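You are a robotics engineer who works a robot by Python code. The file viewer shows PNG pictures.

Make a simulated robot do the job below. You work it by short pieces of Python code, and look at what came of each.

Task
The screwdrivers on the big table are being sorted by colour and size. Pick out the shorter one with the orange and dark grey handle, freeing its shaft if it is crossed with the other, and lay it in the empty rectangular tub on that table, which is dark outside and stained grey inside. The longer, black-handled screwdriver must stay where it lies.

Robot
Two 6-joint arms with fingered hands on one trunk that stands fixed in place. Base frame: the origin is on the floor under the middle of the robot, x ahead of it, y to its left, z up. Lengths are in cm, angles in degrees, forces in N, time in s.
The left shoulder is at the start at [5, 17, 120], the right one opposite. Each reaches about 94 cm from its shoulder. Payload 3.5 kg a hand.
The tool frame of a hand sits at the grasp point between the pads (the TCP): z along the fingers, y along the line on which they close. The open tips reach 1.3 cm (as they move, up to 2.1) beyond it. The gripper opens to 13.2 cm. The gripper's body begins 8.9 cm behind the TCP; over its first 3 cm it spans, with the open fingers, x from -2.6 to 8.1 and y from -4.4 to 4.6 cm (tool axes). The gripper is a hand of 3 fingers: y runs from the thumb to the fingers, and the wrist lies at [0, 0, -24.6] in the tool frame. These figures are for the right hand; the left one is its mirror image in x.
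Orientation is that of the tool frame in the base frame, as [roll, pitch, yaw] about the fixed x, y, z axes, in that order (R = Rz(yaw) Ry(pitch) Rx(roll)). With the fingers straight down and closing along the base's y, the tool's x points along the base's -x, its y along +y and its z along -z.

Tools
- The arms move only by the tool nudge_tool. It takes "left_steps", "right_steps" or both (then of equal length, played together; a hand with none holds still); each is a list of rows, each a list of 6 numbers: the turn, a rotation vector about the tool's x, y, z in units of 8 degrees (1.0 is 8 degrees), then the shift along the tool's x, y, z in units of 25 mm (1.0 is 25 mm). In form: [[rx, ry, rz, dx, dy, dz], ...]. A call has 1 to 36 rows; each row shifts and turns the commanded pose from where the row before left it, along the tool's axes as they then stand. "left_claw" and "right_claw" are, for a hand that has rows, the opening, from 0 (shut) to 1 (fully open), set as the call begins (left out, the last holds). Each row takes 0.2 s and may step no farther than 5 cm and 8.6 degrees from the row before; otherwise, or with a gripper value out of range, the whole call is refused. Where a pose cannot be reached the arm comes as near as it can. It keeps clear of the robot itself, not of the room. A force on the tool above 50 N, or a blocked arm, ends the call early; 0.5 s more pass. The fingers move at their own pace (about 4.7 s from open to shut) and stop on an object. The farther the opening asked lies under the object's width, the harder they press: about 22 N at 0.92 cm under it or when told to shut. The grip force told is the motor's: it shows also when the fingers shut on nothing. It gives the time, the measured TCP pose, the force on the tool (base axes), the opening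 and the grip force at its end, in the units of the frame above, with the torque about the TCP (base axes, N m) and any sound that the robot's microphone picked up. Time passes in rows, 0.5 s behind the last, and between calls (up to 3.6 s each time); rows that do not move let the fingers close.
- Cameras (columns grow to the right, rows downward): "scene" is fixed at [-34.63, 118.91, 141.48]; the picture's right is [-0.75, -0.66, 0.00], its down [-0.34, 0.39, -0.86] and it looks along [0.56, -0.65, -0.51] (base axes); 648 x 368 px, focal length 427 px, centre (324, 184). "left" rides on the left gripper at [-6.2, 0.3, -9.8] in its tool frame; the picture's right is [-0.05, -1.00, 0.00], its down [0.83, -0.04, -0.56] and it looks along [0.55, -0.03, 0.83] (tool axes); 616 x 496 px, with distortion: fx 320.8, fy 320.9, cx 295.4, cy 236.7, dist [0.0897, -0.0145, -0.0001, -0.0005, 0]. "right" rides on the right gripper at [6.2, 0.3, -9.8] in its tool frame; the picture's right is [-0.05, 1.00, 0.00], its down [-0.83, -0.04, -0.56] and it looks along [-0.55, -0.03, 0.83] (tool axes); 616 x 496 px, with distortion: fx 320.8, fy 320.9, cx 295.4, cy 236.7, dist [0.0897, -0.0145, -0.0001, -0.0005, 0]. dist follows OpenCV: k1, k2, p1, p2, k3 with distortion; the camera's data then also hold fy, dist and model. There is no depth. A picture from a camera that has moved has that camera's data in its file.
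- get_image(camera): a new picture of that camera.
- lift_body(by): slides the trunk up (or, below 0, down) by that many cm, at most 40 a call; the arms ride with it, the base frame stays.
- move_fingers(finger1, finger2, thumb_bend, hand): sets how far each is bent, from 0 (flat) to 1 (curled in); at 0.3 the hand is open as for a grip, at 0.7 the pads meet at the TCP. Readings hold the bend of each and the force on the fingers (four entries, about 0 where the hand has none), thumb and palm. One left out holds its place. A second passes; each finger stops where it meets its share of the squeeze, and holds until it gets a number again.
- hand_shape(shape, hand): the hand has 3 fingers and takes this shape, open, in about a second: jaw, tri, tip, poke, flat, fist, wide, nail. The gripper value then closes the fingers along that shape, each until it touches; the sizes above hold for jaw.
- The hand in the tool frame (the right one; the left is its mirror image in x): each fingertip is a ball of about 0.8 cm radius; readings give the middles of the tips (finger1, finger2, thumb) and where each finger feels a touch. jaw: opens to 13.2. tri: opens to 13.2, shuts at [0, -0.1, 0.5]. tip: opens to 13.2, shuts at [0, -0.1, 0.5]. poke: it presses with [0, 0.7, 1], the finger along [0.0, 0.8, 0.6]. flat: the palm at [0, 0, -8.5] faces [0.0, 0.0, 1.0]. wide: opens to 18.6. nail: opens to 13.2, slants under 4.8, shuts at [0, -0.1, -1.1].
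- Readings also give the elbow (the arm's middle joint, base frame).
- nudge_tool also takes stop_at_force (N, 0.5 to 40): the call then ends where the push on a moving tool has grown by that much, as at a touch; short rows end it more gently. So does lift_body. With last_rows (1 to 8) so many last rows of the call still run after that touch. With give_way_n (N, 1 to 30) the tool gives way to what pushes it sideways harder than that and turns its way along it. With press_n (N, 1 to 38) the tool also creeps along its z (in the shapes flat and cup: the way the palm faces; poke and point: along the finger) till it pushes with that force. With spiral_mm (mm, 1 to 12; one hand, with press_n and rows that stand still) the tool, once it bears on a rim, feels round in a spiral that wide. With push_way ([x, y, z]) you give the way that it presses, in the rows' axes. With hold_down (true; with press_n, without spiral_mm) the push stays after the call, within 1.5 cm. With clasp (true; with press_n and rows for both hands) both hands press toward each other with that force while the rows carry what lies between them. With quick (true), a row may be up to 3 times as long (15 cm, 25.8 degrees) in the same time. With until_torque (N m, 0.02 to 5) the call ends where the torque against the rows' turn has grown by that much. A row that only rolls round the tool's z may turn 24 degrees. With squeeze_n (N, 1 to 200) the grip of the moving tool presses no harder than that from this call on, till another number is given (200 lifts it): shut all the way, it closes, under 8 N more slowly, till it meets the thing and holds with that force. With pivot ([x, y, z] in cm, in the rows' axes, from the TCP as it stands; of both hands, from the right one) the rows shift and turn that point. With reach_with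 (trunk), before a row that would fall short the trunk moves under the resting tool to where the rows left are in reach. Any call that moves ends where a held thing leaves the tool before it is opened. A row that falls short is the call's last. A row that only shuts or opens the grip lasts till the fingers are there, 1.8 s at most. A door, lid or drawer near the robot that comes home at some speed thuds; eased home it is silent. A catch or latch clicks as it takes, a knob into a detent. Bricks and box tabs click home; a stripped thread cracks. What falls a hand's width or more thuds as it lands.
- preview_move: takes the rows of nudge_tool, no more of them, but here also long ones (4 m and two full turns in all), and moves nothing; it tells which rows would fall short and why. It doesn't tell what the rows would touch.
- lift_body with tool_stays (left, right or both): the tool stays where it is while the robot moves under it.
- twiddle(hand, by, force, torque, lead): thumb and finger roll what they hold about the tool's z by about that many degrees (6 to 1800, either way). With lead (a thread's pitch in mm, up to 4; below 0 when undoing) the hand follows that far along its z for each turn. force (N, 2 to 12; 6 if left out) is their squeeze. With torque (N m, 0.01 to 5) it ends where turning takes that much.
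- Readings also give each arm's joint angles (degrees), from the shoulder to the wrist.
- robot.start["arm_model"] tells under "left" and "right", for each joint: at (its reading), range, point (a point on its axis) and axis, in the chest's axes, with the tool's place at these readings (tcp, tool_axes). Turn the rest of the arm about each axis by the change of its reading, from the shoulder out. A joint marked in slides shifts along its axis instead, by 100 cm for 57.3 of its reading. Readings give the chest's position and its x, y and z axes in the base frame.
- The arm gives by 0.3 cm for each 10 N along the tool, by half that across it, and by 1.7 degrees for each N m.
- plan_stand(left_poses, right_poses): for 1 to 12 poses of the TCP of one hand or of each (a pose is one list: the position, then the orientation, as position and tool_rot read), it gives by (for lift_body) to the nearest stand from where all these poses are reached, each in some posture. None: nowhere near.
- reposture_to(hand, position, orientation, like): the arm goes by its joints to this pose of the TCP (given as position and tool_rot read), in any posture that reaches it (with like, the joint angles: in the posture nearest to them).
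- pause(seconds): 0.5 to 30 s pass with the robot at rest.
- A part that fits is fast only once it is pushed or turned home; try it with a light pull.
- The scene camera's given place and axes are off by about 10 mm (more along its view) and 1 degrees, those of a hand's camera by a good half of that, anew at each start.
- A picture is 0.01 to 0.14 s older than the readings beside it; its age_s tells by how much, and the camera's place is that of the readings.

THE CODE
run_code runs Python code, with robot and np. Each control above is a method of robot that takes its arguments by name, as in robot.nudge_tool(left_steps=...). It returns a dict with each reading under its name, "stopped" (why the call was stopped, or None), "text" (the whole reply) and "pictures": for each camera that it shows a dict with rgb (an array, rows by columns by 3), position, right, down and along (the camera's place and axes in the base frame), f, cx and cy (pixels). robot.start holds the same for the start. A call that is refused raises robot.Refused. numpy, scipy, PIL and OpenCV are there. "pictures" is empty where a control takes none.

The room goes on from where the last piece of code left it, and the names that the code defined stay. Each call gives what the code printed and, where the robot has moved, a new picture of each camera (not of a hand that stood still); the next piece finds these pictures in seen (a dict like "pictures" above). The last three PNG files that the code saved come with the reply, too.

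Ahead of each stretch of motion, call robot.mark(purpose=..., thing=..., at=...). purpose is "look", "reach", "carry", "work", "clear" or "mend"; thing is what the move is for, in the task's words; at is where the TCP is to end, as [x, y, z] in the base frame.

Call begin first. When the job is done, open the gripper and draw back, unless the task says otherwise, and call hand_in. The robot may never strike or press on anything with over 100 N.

Request:
begin()

```text
The code runs in /workdir/runs/start0.
time_s: 0.0
left_position: [36.48, 45.62, 112.12]
left_tool_rot: [-180.0, 0.1, -179.9]
left_ft_force: [-0.6, -0.5, 0.4]
left_torque: [0.01, 0.02, -0.03]
left_opening: 13.18
left_grip_force: 0.1
left_shape: jaw
left_bend: [0.3, 0.3, 0.3]
left_finger forces: [0.0, 0.0, 0.0, 0.0, 0.0, 0.0]
left_fingertips: [[-1.16, 7.41, 0.58], [1.27, 7.35, 0.49], [0.01, -7.53, 0.42]]
left_joint angles: [42.1, 111.6, 0.0, 2.1, 0.0, -111.6, 47.9]
left_elbow: [29.62, 39.5, 133.05]
right_position: [65.63, 2.49, 108.36]
right_tool_rot: [-179.9, 0.0, 179.9]
right_ft_force: [-0.1, 0.7, -0.3]
right_torque: [-0.01, 0.02, 0.0]
right_opening: 13.17
right_grip_force: 0.1
right_shape: jaw
right_bend: [0.3, 0.3, 0.3]
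right_finger forces: [0.0, 0.0, 0.0, 0.0, 0.1, 0.0]
right_fingertips: [[1.17, 7.4, 0.52], [-1.15, 7.39, 0.44], [0.01, -7.54, 0.36]]
right_joint angles: [-17.8, 101.6, 0.0, 13.2, 0.0, -101.6, -72.2]
right_elbow: [56.22, -0.52, 130.94]
trunk travel left (down, up): [-68.5, 2.5]
chest position: [0.01, 0.01, 119.96]
chest axes: [[1.0, -0.0002, 0.0], [0.0002, 1.0, -0.0006], [0.0, 0.0006, 1.0]]
at 0 s; pictures: scene, right, left
```

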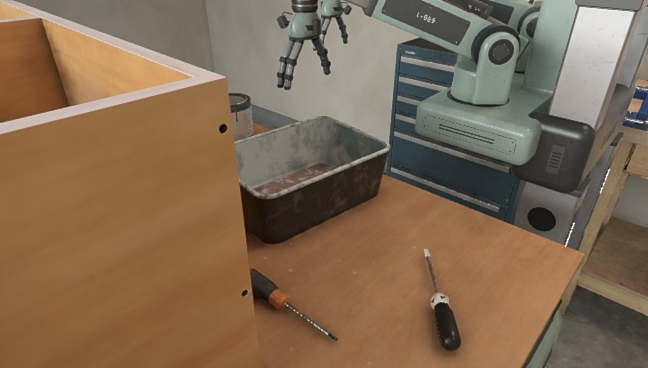

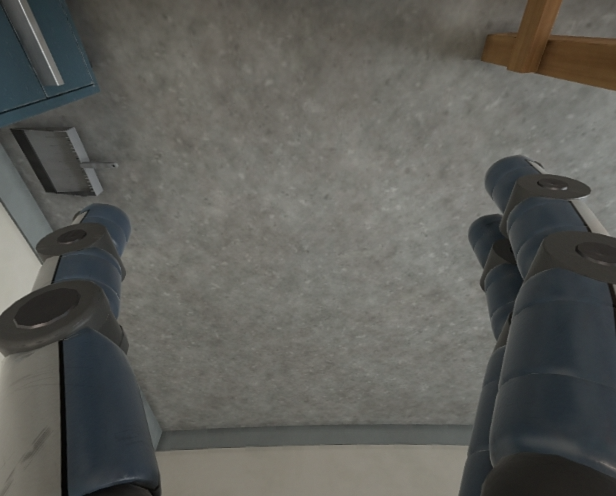

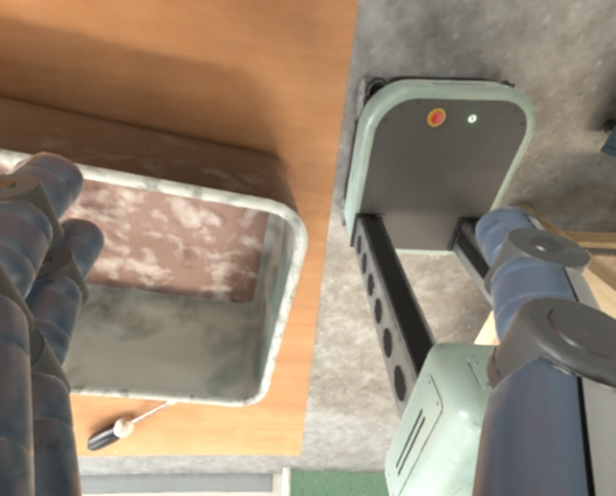

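```python
from PIL import Image
import cv2
s=robot.start
for k,v in s.items():
    if k not in('pictures','text'): print(k,v)
for c,p in s['pictures'].items():
    print(c,{k:v for k,v in p.items() if k!='rgb'})
im=Image.fromarray(s['pictures']['scene']['rgb'])
im.resize((1944,1104),Image.LANCZOS).save('scene.png')
im.crop((200,200,500,368)).resize((1800,1008),Image.LANCZOS).save('scene_crop.png')
Image.fromarray(s['pictures']['left']['rgb']).resize((1232,992),Image.LANCZOS).save('left.png')
```

```text
stopped None
time_s 0.0
left_position [36.48, 45.62, 112.12]
left_tool_rot [-180.0, 0.1, -179.9]
left_ft_force [-0.6, -0.5, 0.4]
left_torque [0.01, 0.02, -0.03]
left_opening 13.18
left_grip_force 0.1
left_shape jaw
left_bend [0.3, 0.3, 0.3]
left_finger forces [0.0, 0.0, 0.0, 0.0, 0.0, 0.0]
left_fingertips [[-1.16, 7.41, 0.58], [1.27, 7.35, 0.49], [0.01, -7.53, 0.42]]
left_joint angles [42.1, 111.6, 0.0, 2.1, 0.0, -111.6, 47.9]
left_elbow [29.62, 39.5, 133.05]
right_position [65.63, 2.49, 108.36]
right_tool_rot [-179.9, 0.0, 179.9]
right_ft_force [-0.1, 0.7, -0.3]
right_torque [-0.01, 0.02, 0.0]
right_opening 13.17
right_grip_force 0.1
right_shape jaw
right_bend [0.3, 0.3, 0.3]
right_finger forces [0.0, 0.0, 0.0, 0.0, 0.1, 0.0]
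right_fingertips [[1.17, 7.4, 0.52], [-1.15, 7.39, 0.44], [0.01, -7.54, 0.36]]
right_joint angles [-17.8, 101.6, 0.0, 13.2, 0.0, -101.6, -72.2]
right_elbow [56.22, -0.52, 130.94]
trunk travel left (down, up) [-68.5, 2.5]
chest position [0.01, 0.01, 119.96]
chest axes [[1.0, -0.0002, 0.0], [0.0002, 1.0, -0.0006], [0.0, 0.0006, 1.0]]
arm_model {'left': {'at': [42.13, 111.62, 0.01, 2.13, -0.01, -111.62, 47.85], 'range': [[-107.0, 107.0], [38.0, 138.0], [0.0, 0.0], [0.0, 16.0], [-164.0, 164.0], [-115.0, 115.0], [-172.0, 172.0]], 'point': [[4.99, 16.94, -12.92], [4.99, 16.93, 0.08], [25.68, 35.63, 11.15], [29.62, 39.2, 13.25], [29.62, 39.2, 13.25], [36.52, 45.43, 16.94], [36.52, 45.44, 10.44]], 'axis': [[0.0, -0.0006, 1.0], [0.6708, -0.7417, -0.0004], [0.0, 0.0, 0.0], [0.6895, 0.6234, 0.3688], [-0.6895, -0.6234, -0.3688], [0.6708, -0.7416, -0.0005], [0.0, -0.0007, 1.0]], 'slides': [False, False, False, True, False, False, False], 'tcp': [36.52, 45.45, -7.69], 'tool_axes': [[-1.0, 0.0003, 0.0], [0.0003, 1.0, 0.0007], [0.0, 0.0007, -1.0]]}, 'right': {'at': [-17.76, 101.58, 0.0, 13.18, 0.0, -101.58, -72.23], 'range': [[-107.0, 107.0], [38.0, 138.0], [0.0, 0.0], [0.0, 16.0], [-164.0, 164.0], [-115.0, 115.0], [-172.0, 172.0]], 'point': [[4.99, -17.06, -12.94], [4.99, -17.07, 0.06], [32.98, -8.11, 6.09], [56.3, -0.64, 11.12], [56.3, -0.64, 11.12], [65.63, 2.35, 13.13], [65.63, 2.35, 6.63]], 'axis': [[0.0, 0.0006, -1.0], [0.3051, -0.9523, -0.0005], [0.0, 0.0, 0.0], [0.9329, 0.2987, 0.201], [0.9329, 0.2987, 0.201], [0.305, -0.9523, -0.0004], [0.0001, 0.0005, -1.0]], 'slides': [False, False, False, True, False, False, False], 'tcp': [65.63, 2.36, -11.51], 'tool_axes': [[-1.0, 0.0002, -0.0001], [0.0002, 1.0, 0.0005], [0.0001, 0.0005, -1.0]]}}
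scene {'position': array([-34.63, 118.91, 141.48]), 'right': array([-0.7542, -0.6566,  0.    ]), 'down': array([-0.3373,  0.3875, -0.8579]), 'along': array([ 0.5633, -0.6471, -0.5138]), 'f': 427.1, 'cx': 324.0, 'cy': 184.0, 'age_s': 0.061}
right {'position': array([ 59.48,   2.7 , 118.02]), 'right': array([ 5.270e-02,  9.986e-01, -9.000e-04]), 'down': array([ 0.8305, -0.0433,  0.5554]), 'along': array([ 0.5545, -0.03  , -0.8316]), 'f': 320.8, 'cx': 295.4, 'cy': 236.7, 'fy': 320.9, 'dist': array([ 0.0897, -0.0145, -0.0001, -0.0005,  0.    ]), 'model': 'radial', 'age_s': 0.048}
left {'position': array([ 42.68,  45.91, 121.64]), 'right': array([ 5.100e-02, -9.987e-01, -8.000e-04]), 'down': array([-0.8298, -0.0428,  0.5564]), 'along': array([-0.5557, -0.0278, -0.8309]), 'f': 320.8, 'cx': 295.4, 'cy': 236.7, 'fy': 320.9, 'dist': array([ 0.0897, -0.0145, -0.0001, -0.0005,  0.    ]), 'model': 'radial', 'age_s': 0.038}
at 0 s; pictures: scene.png, scene_crop.png, left.png
```

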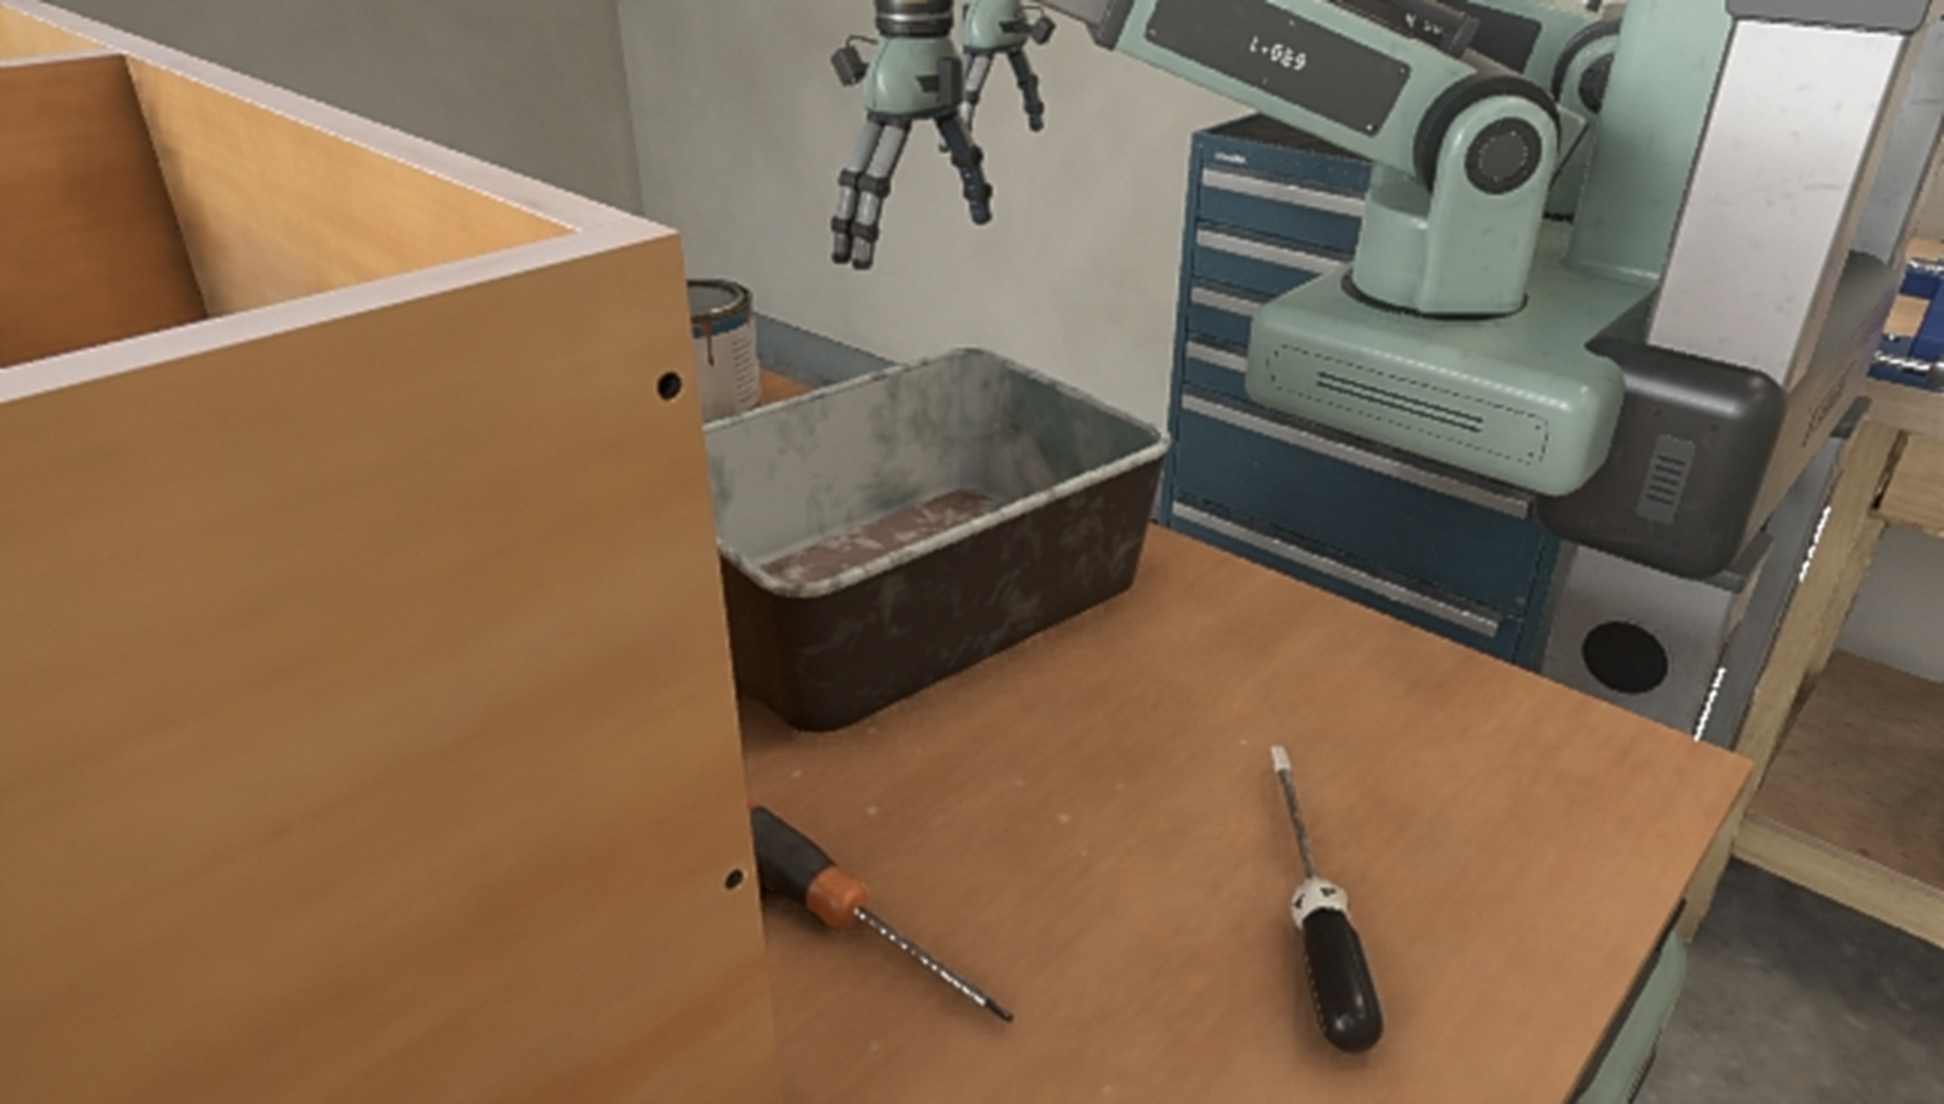

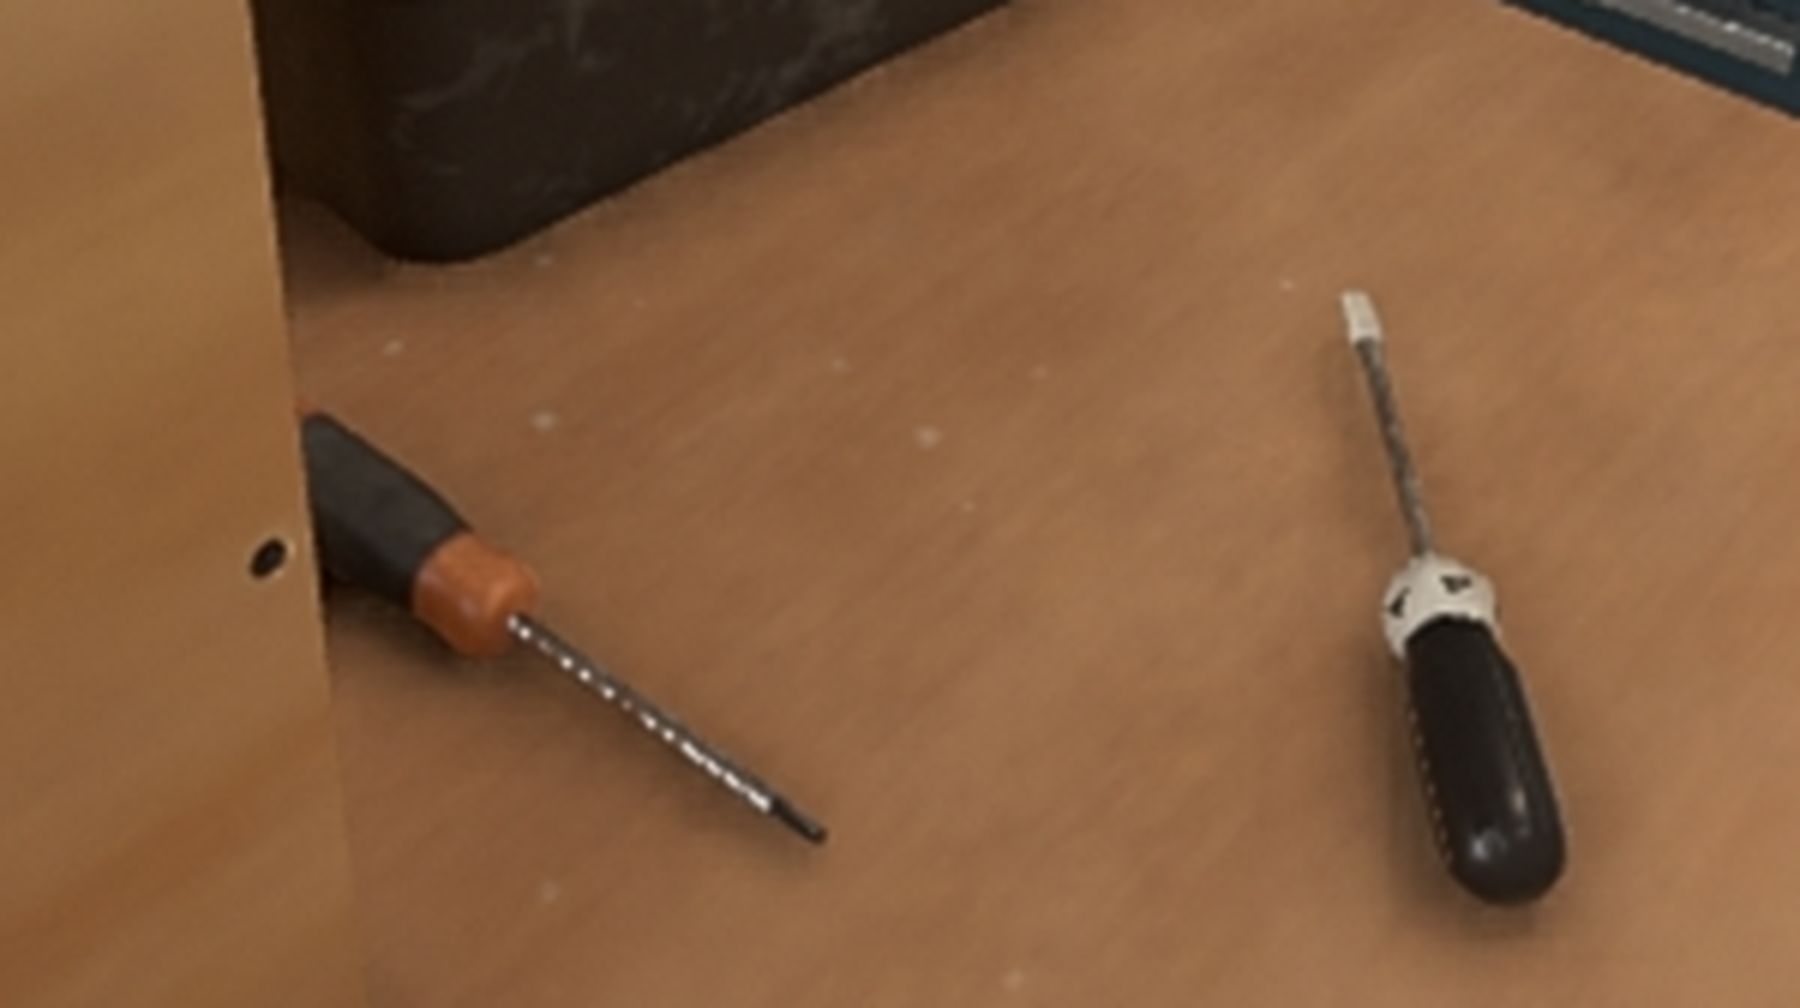

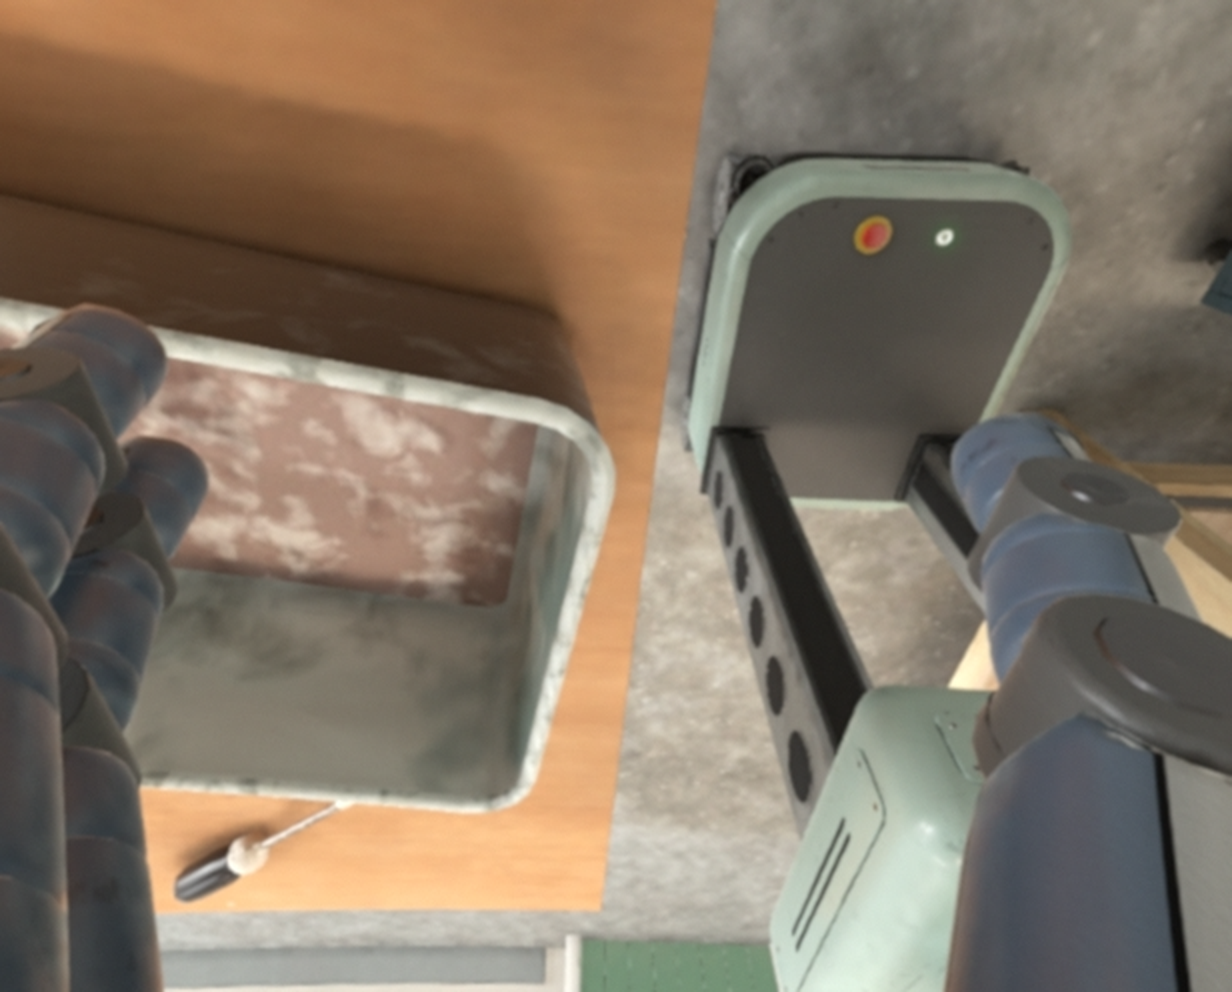

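```python
def ray(p,u,v):
    if 'dist' in p:
        K=np.array([[p['f'],0,p['cx']],[0,p['fy'],p['cy']],[0,0,1.]])
        x,y=cv2.undistortPoints(np.array([[[u,v]]],float),K,np.array(p['dist']))[0,0]
    else:
        x,y=(u-p['cx'])/p['f'],(v-p['cy'])/p['f']
    d=x*np.array(p['right'])+y*np.array(p['down'])+np.array(p['along'])
    return np.array(p['position'],float),d/np.linalg.norm(d)
def tri(*rs):
    A=np.zeros((3,3));b=np.zeros(3)
    for o,d in rs:
        M=np.eye(3)-np.outer(d,d);A+=M;b+=M@o
    X=np.linalg.solve(A,b)
    return X.round(2),[round(float(np.linalg.norm(np.cross(X-o,d))),2) for o,d in rs]
def onz(p,u,v,z):
    o,d=ray(p,u,v);return (o+d*(z-o[2])/d[2]).round(2)
def proj(p,X):
    X=np.atleast_2d(np.array(X,float))-np.array(p['position'])
    c=np.stack([X@np.array(p['right']),X@np.array(p['down']),X@np.array(p['along'])],1)
    K=np.array([[p['f'],0,p['cx']],[0,p.get('fy',p['f']),p['cy']],[0,0,1.]])
    return cv2.projectPoints(c,np.zeros(3),np.zeros(3),K,np.array(p.get('dist',np.zeros(5)),float))[0][:,0]
S0=s['pictures']['scene'];L0=s['pictures']['left']
def s3(u,v): return ((u+.5)/3-.5,(v+.5)/3-.5)
def l2(u,v): return ((u+.5)/2-.5,(v+.5)/2-.5)
for n,a,b in [('corner',(1752,762),(601,910)),('collar',(1320,900),(247,856)),('hend',(1353,1030),(185,888)),('tip',(1278,750),(350,802)),('tub near corner',(1166,440),(515,802)),('tub far corner',(968,350),(590,430))]:
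    print(n,tri(ray(S0,*s3(*a)),ray(L0,*l2(*b))))
print(proj(S0,[[36.48+1.16,45.62+7.41,111.54],[36.48-1.27,45.62+7.35,111.63],[36.48,45.62-7.53,111.7],[65.63,2.49-7.54,108]])*3+1)
```

```text
corner (array([-30.8 ,  41.34,  90.23]), [0.29, 0.29])
collar (array([-17.04,  71.83,  92.56]), [0.11, 0.11])
hend (array([-22.04,  78.04,  92.58]), [0.07, 0.07])
tip (array([-9.37, 62.47, 92.39]), [0.08, 0.08])
tub near corner (array([  8.52,  48.39, 102.11]), [0.23, 0.23])
tub far corner (array([ 30.79,  45.04, 101.59]), [0.47, 0.47])
[[ 827.0004369   238.66214347]
 [ 849.57721461  243.68414845]
 [ 966.27844997  198.86279155]
 [1021.09085061  110.64659093]]
at 0 s; pictures: none, as the robot has not moved
```

```python
from scipy.spatial.transform import Rotation as Rot
from scipy.optimize import least_squares
def adj(p,x):
    q=dict(p);R=Rot.from_rotvec(np.radians(x[:3])).as_matrix()
    for k in('right','down','along'): q[k]=R@np.array(p[k])
    q['position']=np.array(p['position'])+x[3:6];return q
def TR(r,h='left'):
    return np.array(r[h+'_position']),Rot.from_euler('xyz',r[h+'_tool_rot'],degrees=True).as_matrix()
pl,Rl=TR(s);pr,Rr=TR(s,'right')
tl=[pl+Rl@np.array(t) for t in s['left_fingertips']];trr=[pr+Rr@np.array(t) for t in s['right_fingertips']]
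Xs=np.array(tl+[trr[2]]);us=np.array([s3(841,254),s3(862,259),s3(981,213),s3(1036,123)])
print('left cam tips',proj(L0,tl)*2+.5)
ul=np.array([l2(112,357),l2(163,481),l2(1006,466)])
pairs=[('corner',(1752,762),(601,910)),('collar',(1320,900),(247,856)),('hend',(1353,1025),(187,886)),('tub near corner',(1162,438),(512,798)),('tub far corner',(968,353),(583,430))]
def res(x):
    S=adj(S0,x[:6]);L=adj(L0,x[6:])
    r=list(((proj(S,Xs)-us)/0.7).ravel())+list(((proj(L,tl)-ul)/3).ravel())
    for n,a,b in pairs:
        o1,d1=ray(S,*s3(*a));o2,d2=ray(L,*l2(*b));nn=np.cross(d1,d2);r.append((o1-o2)@nn/np.linalg.norm(nn)/0.4)
    r+=list(x[:3]/0.7)+list(x[3:6]/0.8)+list(x[6:9]/0.4)+list(x[9:]/0.4)
    return np.array(r)
f=least_squares(res,np.zeros(12));print(f.x.round(2),res(f.x).round(1))
S=adj(S0,f.x[:6]);L=adj(L0,f.x[6:])
for n,a,b in pairs: print(n,tri(ray(S,*s3(*a)),ray(L,*l2(*b))))
for z in (88,89,90,91):
    print('z',z)
    print(' table edge S',onz(S,*s3(1160,525),z),onz(S,*s3(1752,762),z),onz(S,*s3(1563,1100),z))
    print(' table edge L',onz(L,*l2(716,0),z),onz(L,*l2(655,480),z),onz(L,*l2(601,910),z),onz(L,*l2(160,912),z))
    print(' orange tip',onz(S,*s3(1010,1018),z+1.3),'collar',onz(S,*s3(856,910),z+1.6),'end',onz(S,*s3(745,828),z+1.7))
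    print(' tub bottom',onz(S,*s3(815,730),z),onz(S,*s3(1132,588),z))
for z in (100,101,102):
    print('rim',[onz(S,*s3(*a),z) for a in [(800,592),(1162,438),(968,353),(710,432),(722,548)]])
```

```text
left cam tips [[ 144.59501228  368.83005439]
 [ 191.20346704  491.97124304]
 [1008.14413862  470.85076141]]
[-0.23 -0.17  0.64  0.23 -0.32  0.55  0.03 -0.06  0.11 -0.29 -0.26 -0.21] [-0.1 -0.2  0.6 -0.1 -0.5  0.3 -0.2  0.1  0.  -0.2  0.2  0.6 -0.  -0.3
  0.2 -0.1 -0.2  0.8 -0.5 -0.3 -0.2  0.9  0.3 -0.4  0.7  0.1 -0.2  0.3
 -0.7 -0.6 -0.5]
corner (array([-29.46,  40.93,  90.85]), [0.04, 0.04])
collar (array([-15.99,  70.97,  92.9 ]), [0.02, 0.02])
hend (array([-20.93,  76.92,  92.79]), [0.03, 0.03])
tub near corner (array([ 10.27,  48.08, 102.87]), [0.16, 0.16])
tub far corner (array([ 31.52,  45.3 , 102.64]), [0.11, 0.11])
z 88
 table edge S [17.41 36.21 88.  ] [-29.18  36.67  88.  ] [-29.25  70.11  88.  ]
 table edge L [43.55 40.66 88.  ] [19.84 40.48 88.  ] [-36.24  40.46  88.  ] [-36.65  86.09  88.  ]
 orange tip [-6.96 84.97 89.3 ] collar [ 3.8  85.28 89.6 ] end [13.26 85.21 89.7 ]
 tub bottom [18.68 74.89 88.  ] [13.27 46.12 88.  ]
z 89
 table edge S [16.46 37.73 89.  ] [-29.27  38.18  89.  ] [-29.35  71.01  89.  ]
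 table edge L [43.51 40.81 89.  ] [20.51 40.63 89.  ] [-33.89  40.61  89.  ] [-34.29  84.88  89.  ]
 orange tip [-7.48 85.61 90.3 ] collar [ 3.07 85.91 90.6 ] end [12.35 85.85 90.7 ]
 tub bottom [17.7 75.7 89. ] [12.38 47.46 89.  ]
z 90
 table edge S [15.5  39.26 90.  ] [-29.37  39.7   90.  ] [-29.44  71.9   90.  ]
 table edge L [43.48 40.95 90.  ] [21.19 40.79 90.  ] [-31.54  40.77  90.  ] [-31.93  83.67  90.  ]
 orange tip [-8.   86.24 91.3 ] collar [ 2.34 86.55 91.6 ] end [11.44 86.49 91.7 ]
 tub bottom [16.72 76.51 90.  ] [11.5 48.8 90. ]
z 91
 table edge S [14.54 40.78 91.  ] [-29.47  41.21  91.  ] [-29.54  72.8   91.  ]
 table edge L [43.44 41.1  91.  ] [21.86 40.94 91.  ] [-29.19  40.92  91.  ] [-29.56  82.46  91.  ]
 orange tip [-8.52 86.88 92.3 ] collar [ 1.61 87.18 92.6 ] end [10.53 87.13 92.7 ]
 tub bottom [15.74 77.32 91.  ] [10.62 50.14 91.  ]
rim [array([ 17.59,  76.12, 100.  ]), array([ 13.48,  43.23, 100.  ]), array([ 35.94,  40.23, 100.  ]), array([ 39.93,  65.39, 100.  ]), array([ 25.36,  75.91, 100.  ])]
rim [array([ 16.35,  77.13, 101.  ]), array([ 12.34,  45.02, 101.  ]), array([ 34.27,  42.09, 101.  ]), array([ 38.16,  66.65, 101.  ]), array([ 23.94,  76.93, 101.  ])]
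rim [array([ 15.11,  78.14, 102.  ]), array([ 11.2 ,  46.81, 102.  ]), array([ 32.6 ,  43.96, 102.  ]), array([ 36.39,  67.92, 102.  ]), array([ 22.52,  77.95, 102.  ])]
at 0 s; pictures: none, as the robot has not moved
```

```python
print('box corner at farthest',onz(S,*s3(776,1100),91))
for z in (128,129,130,131,132,134):
    a=onz(S,*s3(680,234),z);b=onz(S,*s3(0,402),z);c=onz(S,*s3(75,0),z);i=onz(S,*s3(578,231),z)
    print(z,a,b,c,'inner',i)
for lean in (0,3,5,8):
    print(lean,robot.plan_stand(left_poses=[[7,87.1,92.6,180-lean,0,180]])['text'])
    print(Rot.from_euler('xyz',[180-lean,0,180],degrees=True).as_matrix()[:,2])
```

```text
box corner at farthest [-2.84 96.58 91.  ]
128 [  4.91  90.78 128.  ] [  6.13 112.32 128.  ] [ 91.51  84.03 128.  ] inner [  8.06  93.08 128.  ]
129 [  2.11  92.76 129.  ] [  3.24 112.76 129.  ] [ 82.54  86.49 129.  ] inner [  5.03  94.9  129.  ]
130 [ -0.69  94.74 130.  ] [  0.35 113.21 130.  ] [ 73.57  88.96 130.  ] inner [  2.01  96.72 130.  ]
131 [ -3.49  96.72 131.  ] [ -2.54 113.66 131.  ] [ 64.6   91.42 131.  ] inner [ -1.02  98.53 131.  ]
132 [ -6.29  98.71 132.  ] [ -5.42 114.1  132.  ] [ 55.63  93.88 132.  ] inner [ -4.04 100.35 132.  ]
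134 [-11.9  102.67 134.  ] [-11.2 115.  134. ] [ 37.69  98.81 134.  ] inner [-10.09 103.99 134.  ]
0 by: None
[ 1.49975978e-32  1.22464680e-16 -1.00000000e+00]
3 by: None
[ 6.40930613e-18  5.23359562e-02 -9.98629535e-01]
5 by: None
[ 1.06735001e-17  8.71557427e-02 -9.96194698e-01]
8 by: None
[ 1.70437893e-17  1.39173101e-01 -9.90268069e-01]
at 0 s; pictures: scene
```

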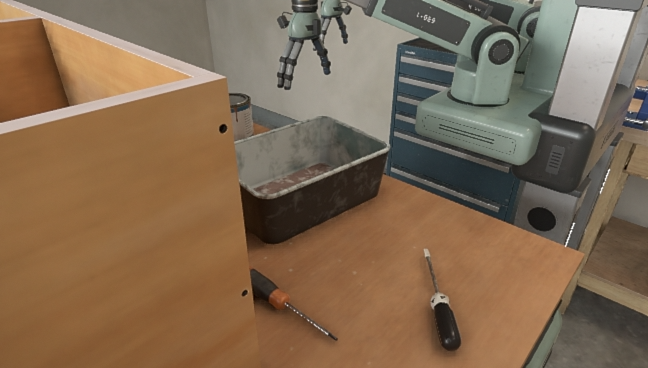

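```python
def Rof(e): return Rot.from_euler('xyz',e,degrees=True).as_matrix()
def row(p0,R0,p1,R1):
    rv=Rot.from_matrix(R0.T@R1).as_rotvec(degrees=True)/8
    return [float(a) for a in list(rv)+list(R0.T@(np.array(p1)-p0)/2.5)]
for P,e in [([7,87.1,92.6],[180,0,180]),([7,87.1,92.6],[172,0,180]),([7,87.1,92.6],[165,0,180]),([7,85,105],[172,0,180]),([20,70,110],[180,0,180]),([23,67,93],[180,0,263])]:
    r=robot.preview_move(left_steps=[row(pl,Rl,P,Rof(e))])
    print(P,e,r['text'])
    print(robot.plan_stand(left_poses=[P+e])['text'])
```

```text
[7, 87.1, 92.6] [180, 0, 180] left hand would fall short: row 1 (row 1: joint 3 at its end (1 is at the shoulder); short by 0.6 cm and 0.0 degrees; no clear posture reaches the last pose from here; it does with the tool turned by [15.0, 0.0, 0.0] degrees about the base axes; with reach_with the robot looks for a place from which the rows are in reach)
left fingertips at the last pose, as now bent (base frame): [[8.3, 94.5, 92.2], [5.9, 94.5, 92.2], [7.1, 79.6, 92.3]]
by: None
[7, 87.1, 92.6] [172, 0, 180] every row is in reach
left fingertips at the last pose, as now bent (base frame): [[8.3, 94.4, 93.3], [5.9, 94.5, 93.3], [7.1, 79.7, 91.3]]
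by: None
[7, 87.1, 92.6] [165, 0, 180] every row is in reach
left fingertips at the last pose, as now bent (base frame): [[8.3, 94.3, 94.2], [5.9, 94.3, 94.2], [7.1, 79.9, 90.4]]
by: 0.0
[7, 85, 105] [172, 0, 180] every row is in reach
left fingertips at the last pose, as now bent (base frame): [[8.3, 92.3, 105.7], [5.9, 92.4, 105.7], [7.1, 77.6, 103.7]]
by: 0.0
[20, 70, 110] [180, 0, 180] every row is in reach
left fingertips at the last pose, as now bent (base frame): [[21.3, 77.3, 109.6], [18.9, 77.3, 109.6], [20.1, 62.4, 109.7]]
by: 0.0
[23, 67, 93] [180, 0, 263] every row is in reach
left fingertips at the last pose, as now bent (base frame): [[15.9, 69.0, 92.6], [15.6, 66.6, 92.6], [30.5, 66.0, 92.7]]
by: 0.0
at 0 s; pictures: scene
```

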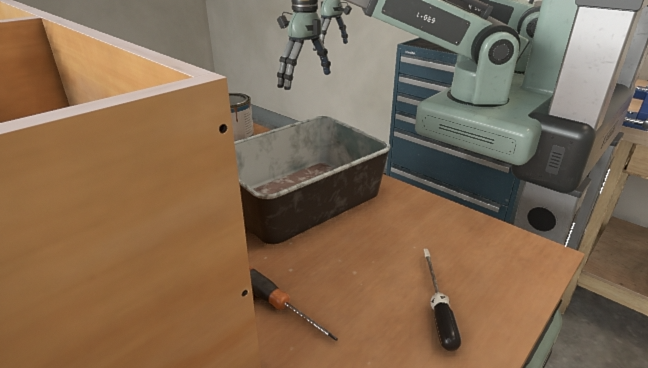

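```python
from scipy.interpolate import PchipInterpolator, CubicSpline
from scipy.spatial.transform import Slerp
def ease(n):
    t=np.linspace(0,1,n+1);return 0.5-0.5*np.cos(np.pi*t)
def rows_of(Ps,Rs):
    out=[row(Ps[i],Rs[i],Ps[i+1],Rs[i+1]) for i in range(len(Ps)-1)]
    a=np.array(out);print('max step cm',np.linalg.norm(a[:,3:],axis=1).max()*2.5,'deg',np.linalg.norm(a[:,:3],axis=1).max()*8)
    return out
def bez(C,u):
    C=[np.array(c,float) for c in C]
    while len(C)>1: C=[C[i]*(1-u)+C[i+1]*u for i in range(len(C)-1)]
    return C[0]
def path(C,R0,R1,n):
    u=ease(n);sl=Slerp([0,1],Rot.from_matrix([R0,R1]))
    return rows_of([bez(C,x) for x in u],sl(np.clip(u,0,1)).as_matrix())
def show(r):
    for k in('stopped','time_s','left_position','left_tool_rot','left_ft_force','left_torque','left_opening','left_grip_force','left_finger forces','left_fingertips','left_joint angles','chest position'): print(k,r.get(k))
    for k in r:
        if 'sound' in k or 'touch' in k: print(k,r[k])
P1=[8.0,84.3,106.5];R1=Rof([173,0,180])
rw=path([pl,[17,72,113],P1],Rl,R1,16)
pv=robot.preview_move(left_steps=rw);print(pv['text'])
if 'every row is in reach' in pv['text']:
    robot.mark(purpose='reach',thing='shorter screwdriver with the orange and dark grey handle',at=[7,87.1,92.8])
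    r=robot.nudge_tool(left_steps=rw,left_claw=0.5);show(r)
```

```text
max step cm 4.991741332831958 deg 0.6829467789735133
every row is in reach
left fingertips at the last pose, as now bent (base frame): [[9.3, 91.7, 107.1], [6.9, 91.7, 107.1], [8.1, 76.9, 105.3]]
stopped None
time_s 4.3
left_position [8.15, 84.23, 106.64]
left_tool_rot [173.2, -0.1, 179.9]
left_ft_force [-0.2, -0.8, -0.9]
left_torque [0.01, 0.0, -0.05]
left_opening 6.57
left_grip_force 0.0
left_finger forces [0.0, 0.1, 0.1, 0.0, 0.0, 0.0]
left_fingertips [[-1.13, 4.08, 0.48], [1.24, 4.11, 0.49], [0.04, -4.17, 0.36]]
left_joint angles [87.2, 100.0, 0.0, 13.3, -0.4, -93.1, 2.5]
chest position [-0.03, 0.06, 119.96]
at 4 s; pictures: scene, left
```

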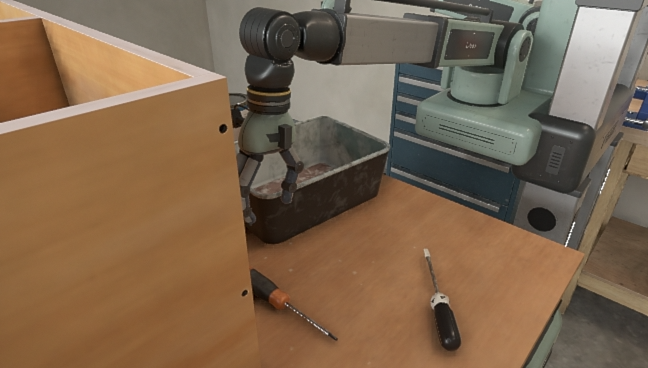

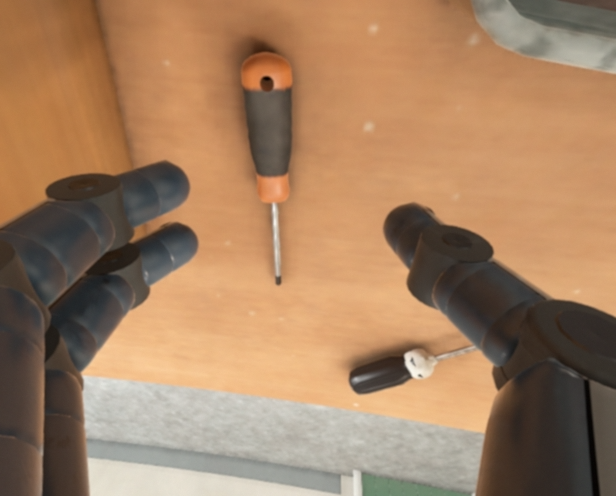

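```python
r1=r;S1=seen['scene'];L1=seen['left']
Image.fromarray(L1['rgb']).resize((1848,1488),Image.LANCZOS).save('left.png')
Image.fromarray(S1['rgb']).crop((200,150,500,368)).resize((1800,1308),Image.LANCZOS).save('scene_crop.png')
print({k:v for k,v in L1.items() if k!='rgb'})
```

```text
{'position': array([ 14.33,  83.35, 116.22]), 'right': array([ 0.0477, -0.9917, -0.1194]), 'down': array([-0.8302, -0.1058,  0.5474]), 'along': array([-0.5553,  0.073 , -0.8284]), 'f': 320.8, 'cx': 295.4, 'cy': 236.7, 'fy': 320.9, 'dist': array([ 0.0897, -0.0145, -0.0001, -0.0005,  0.    ]), 'model': 'radial', 'age_s': 0.039}
at 4 s; pictures: left.png, scene_crop.png
```

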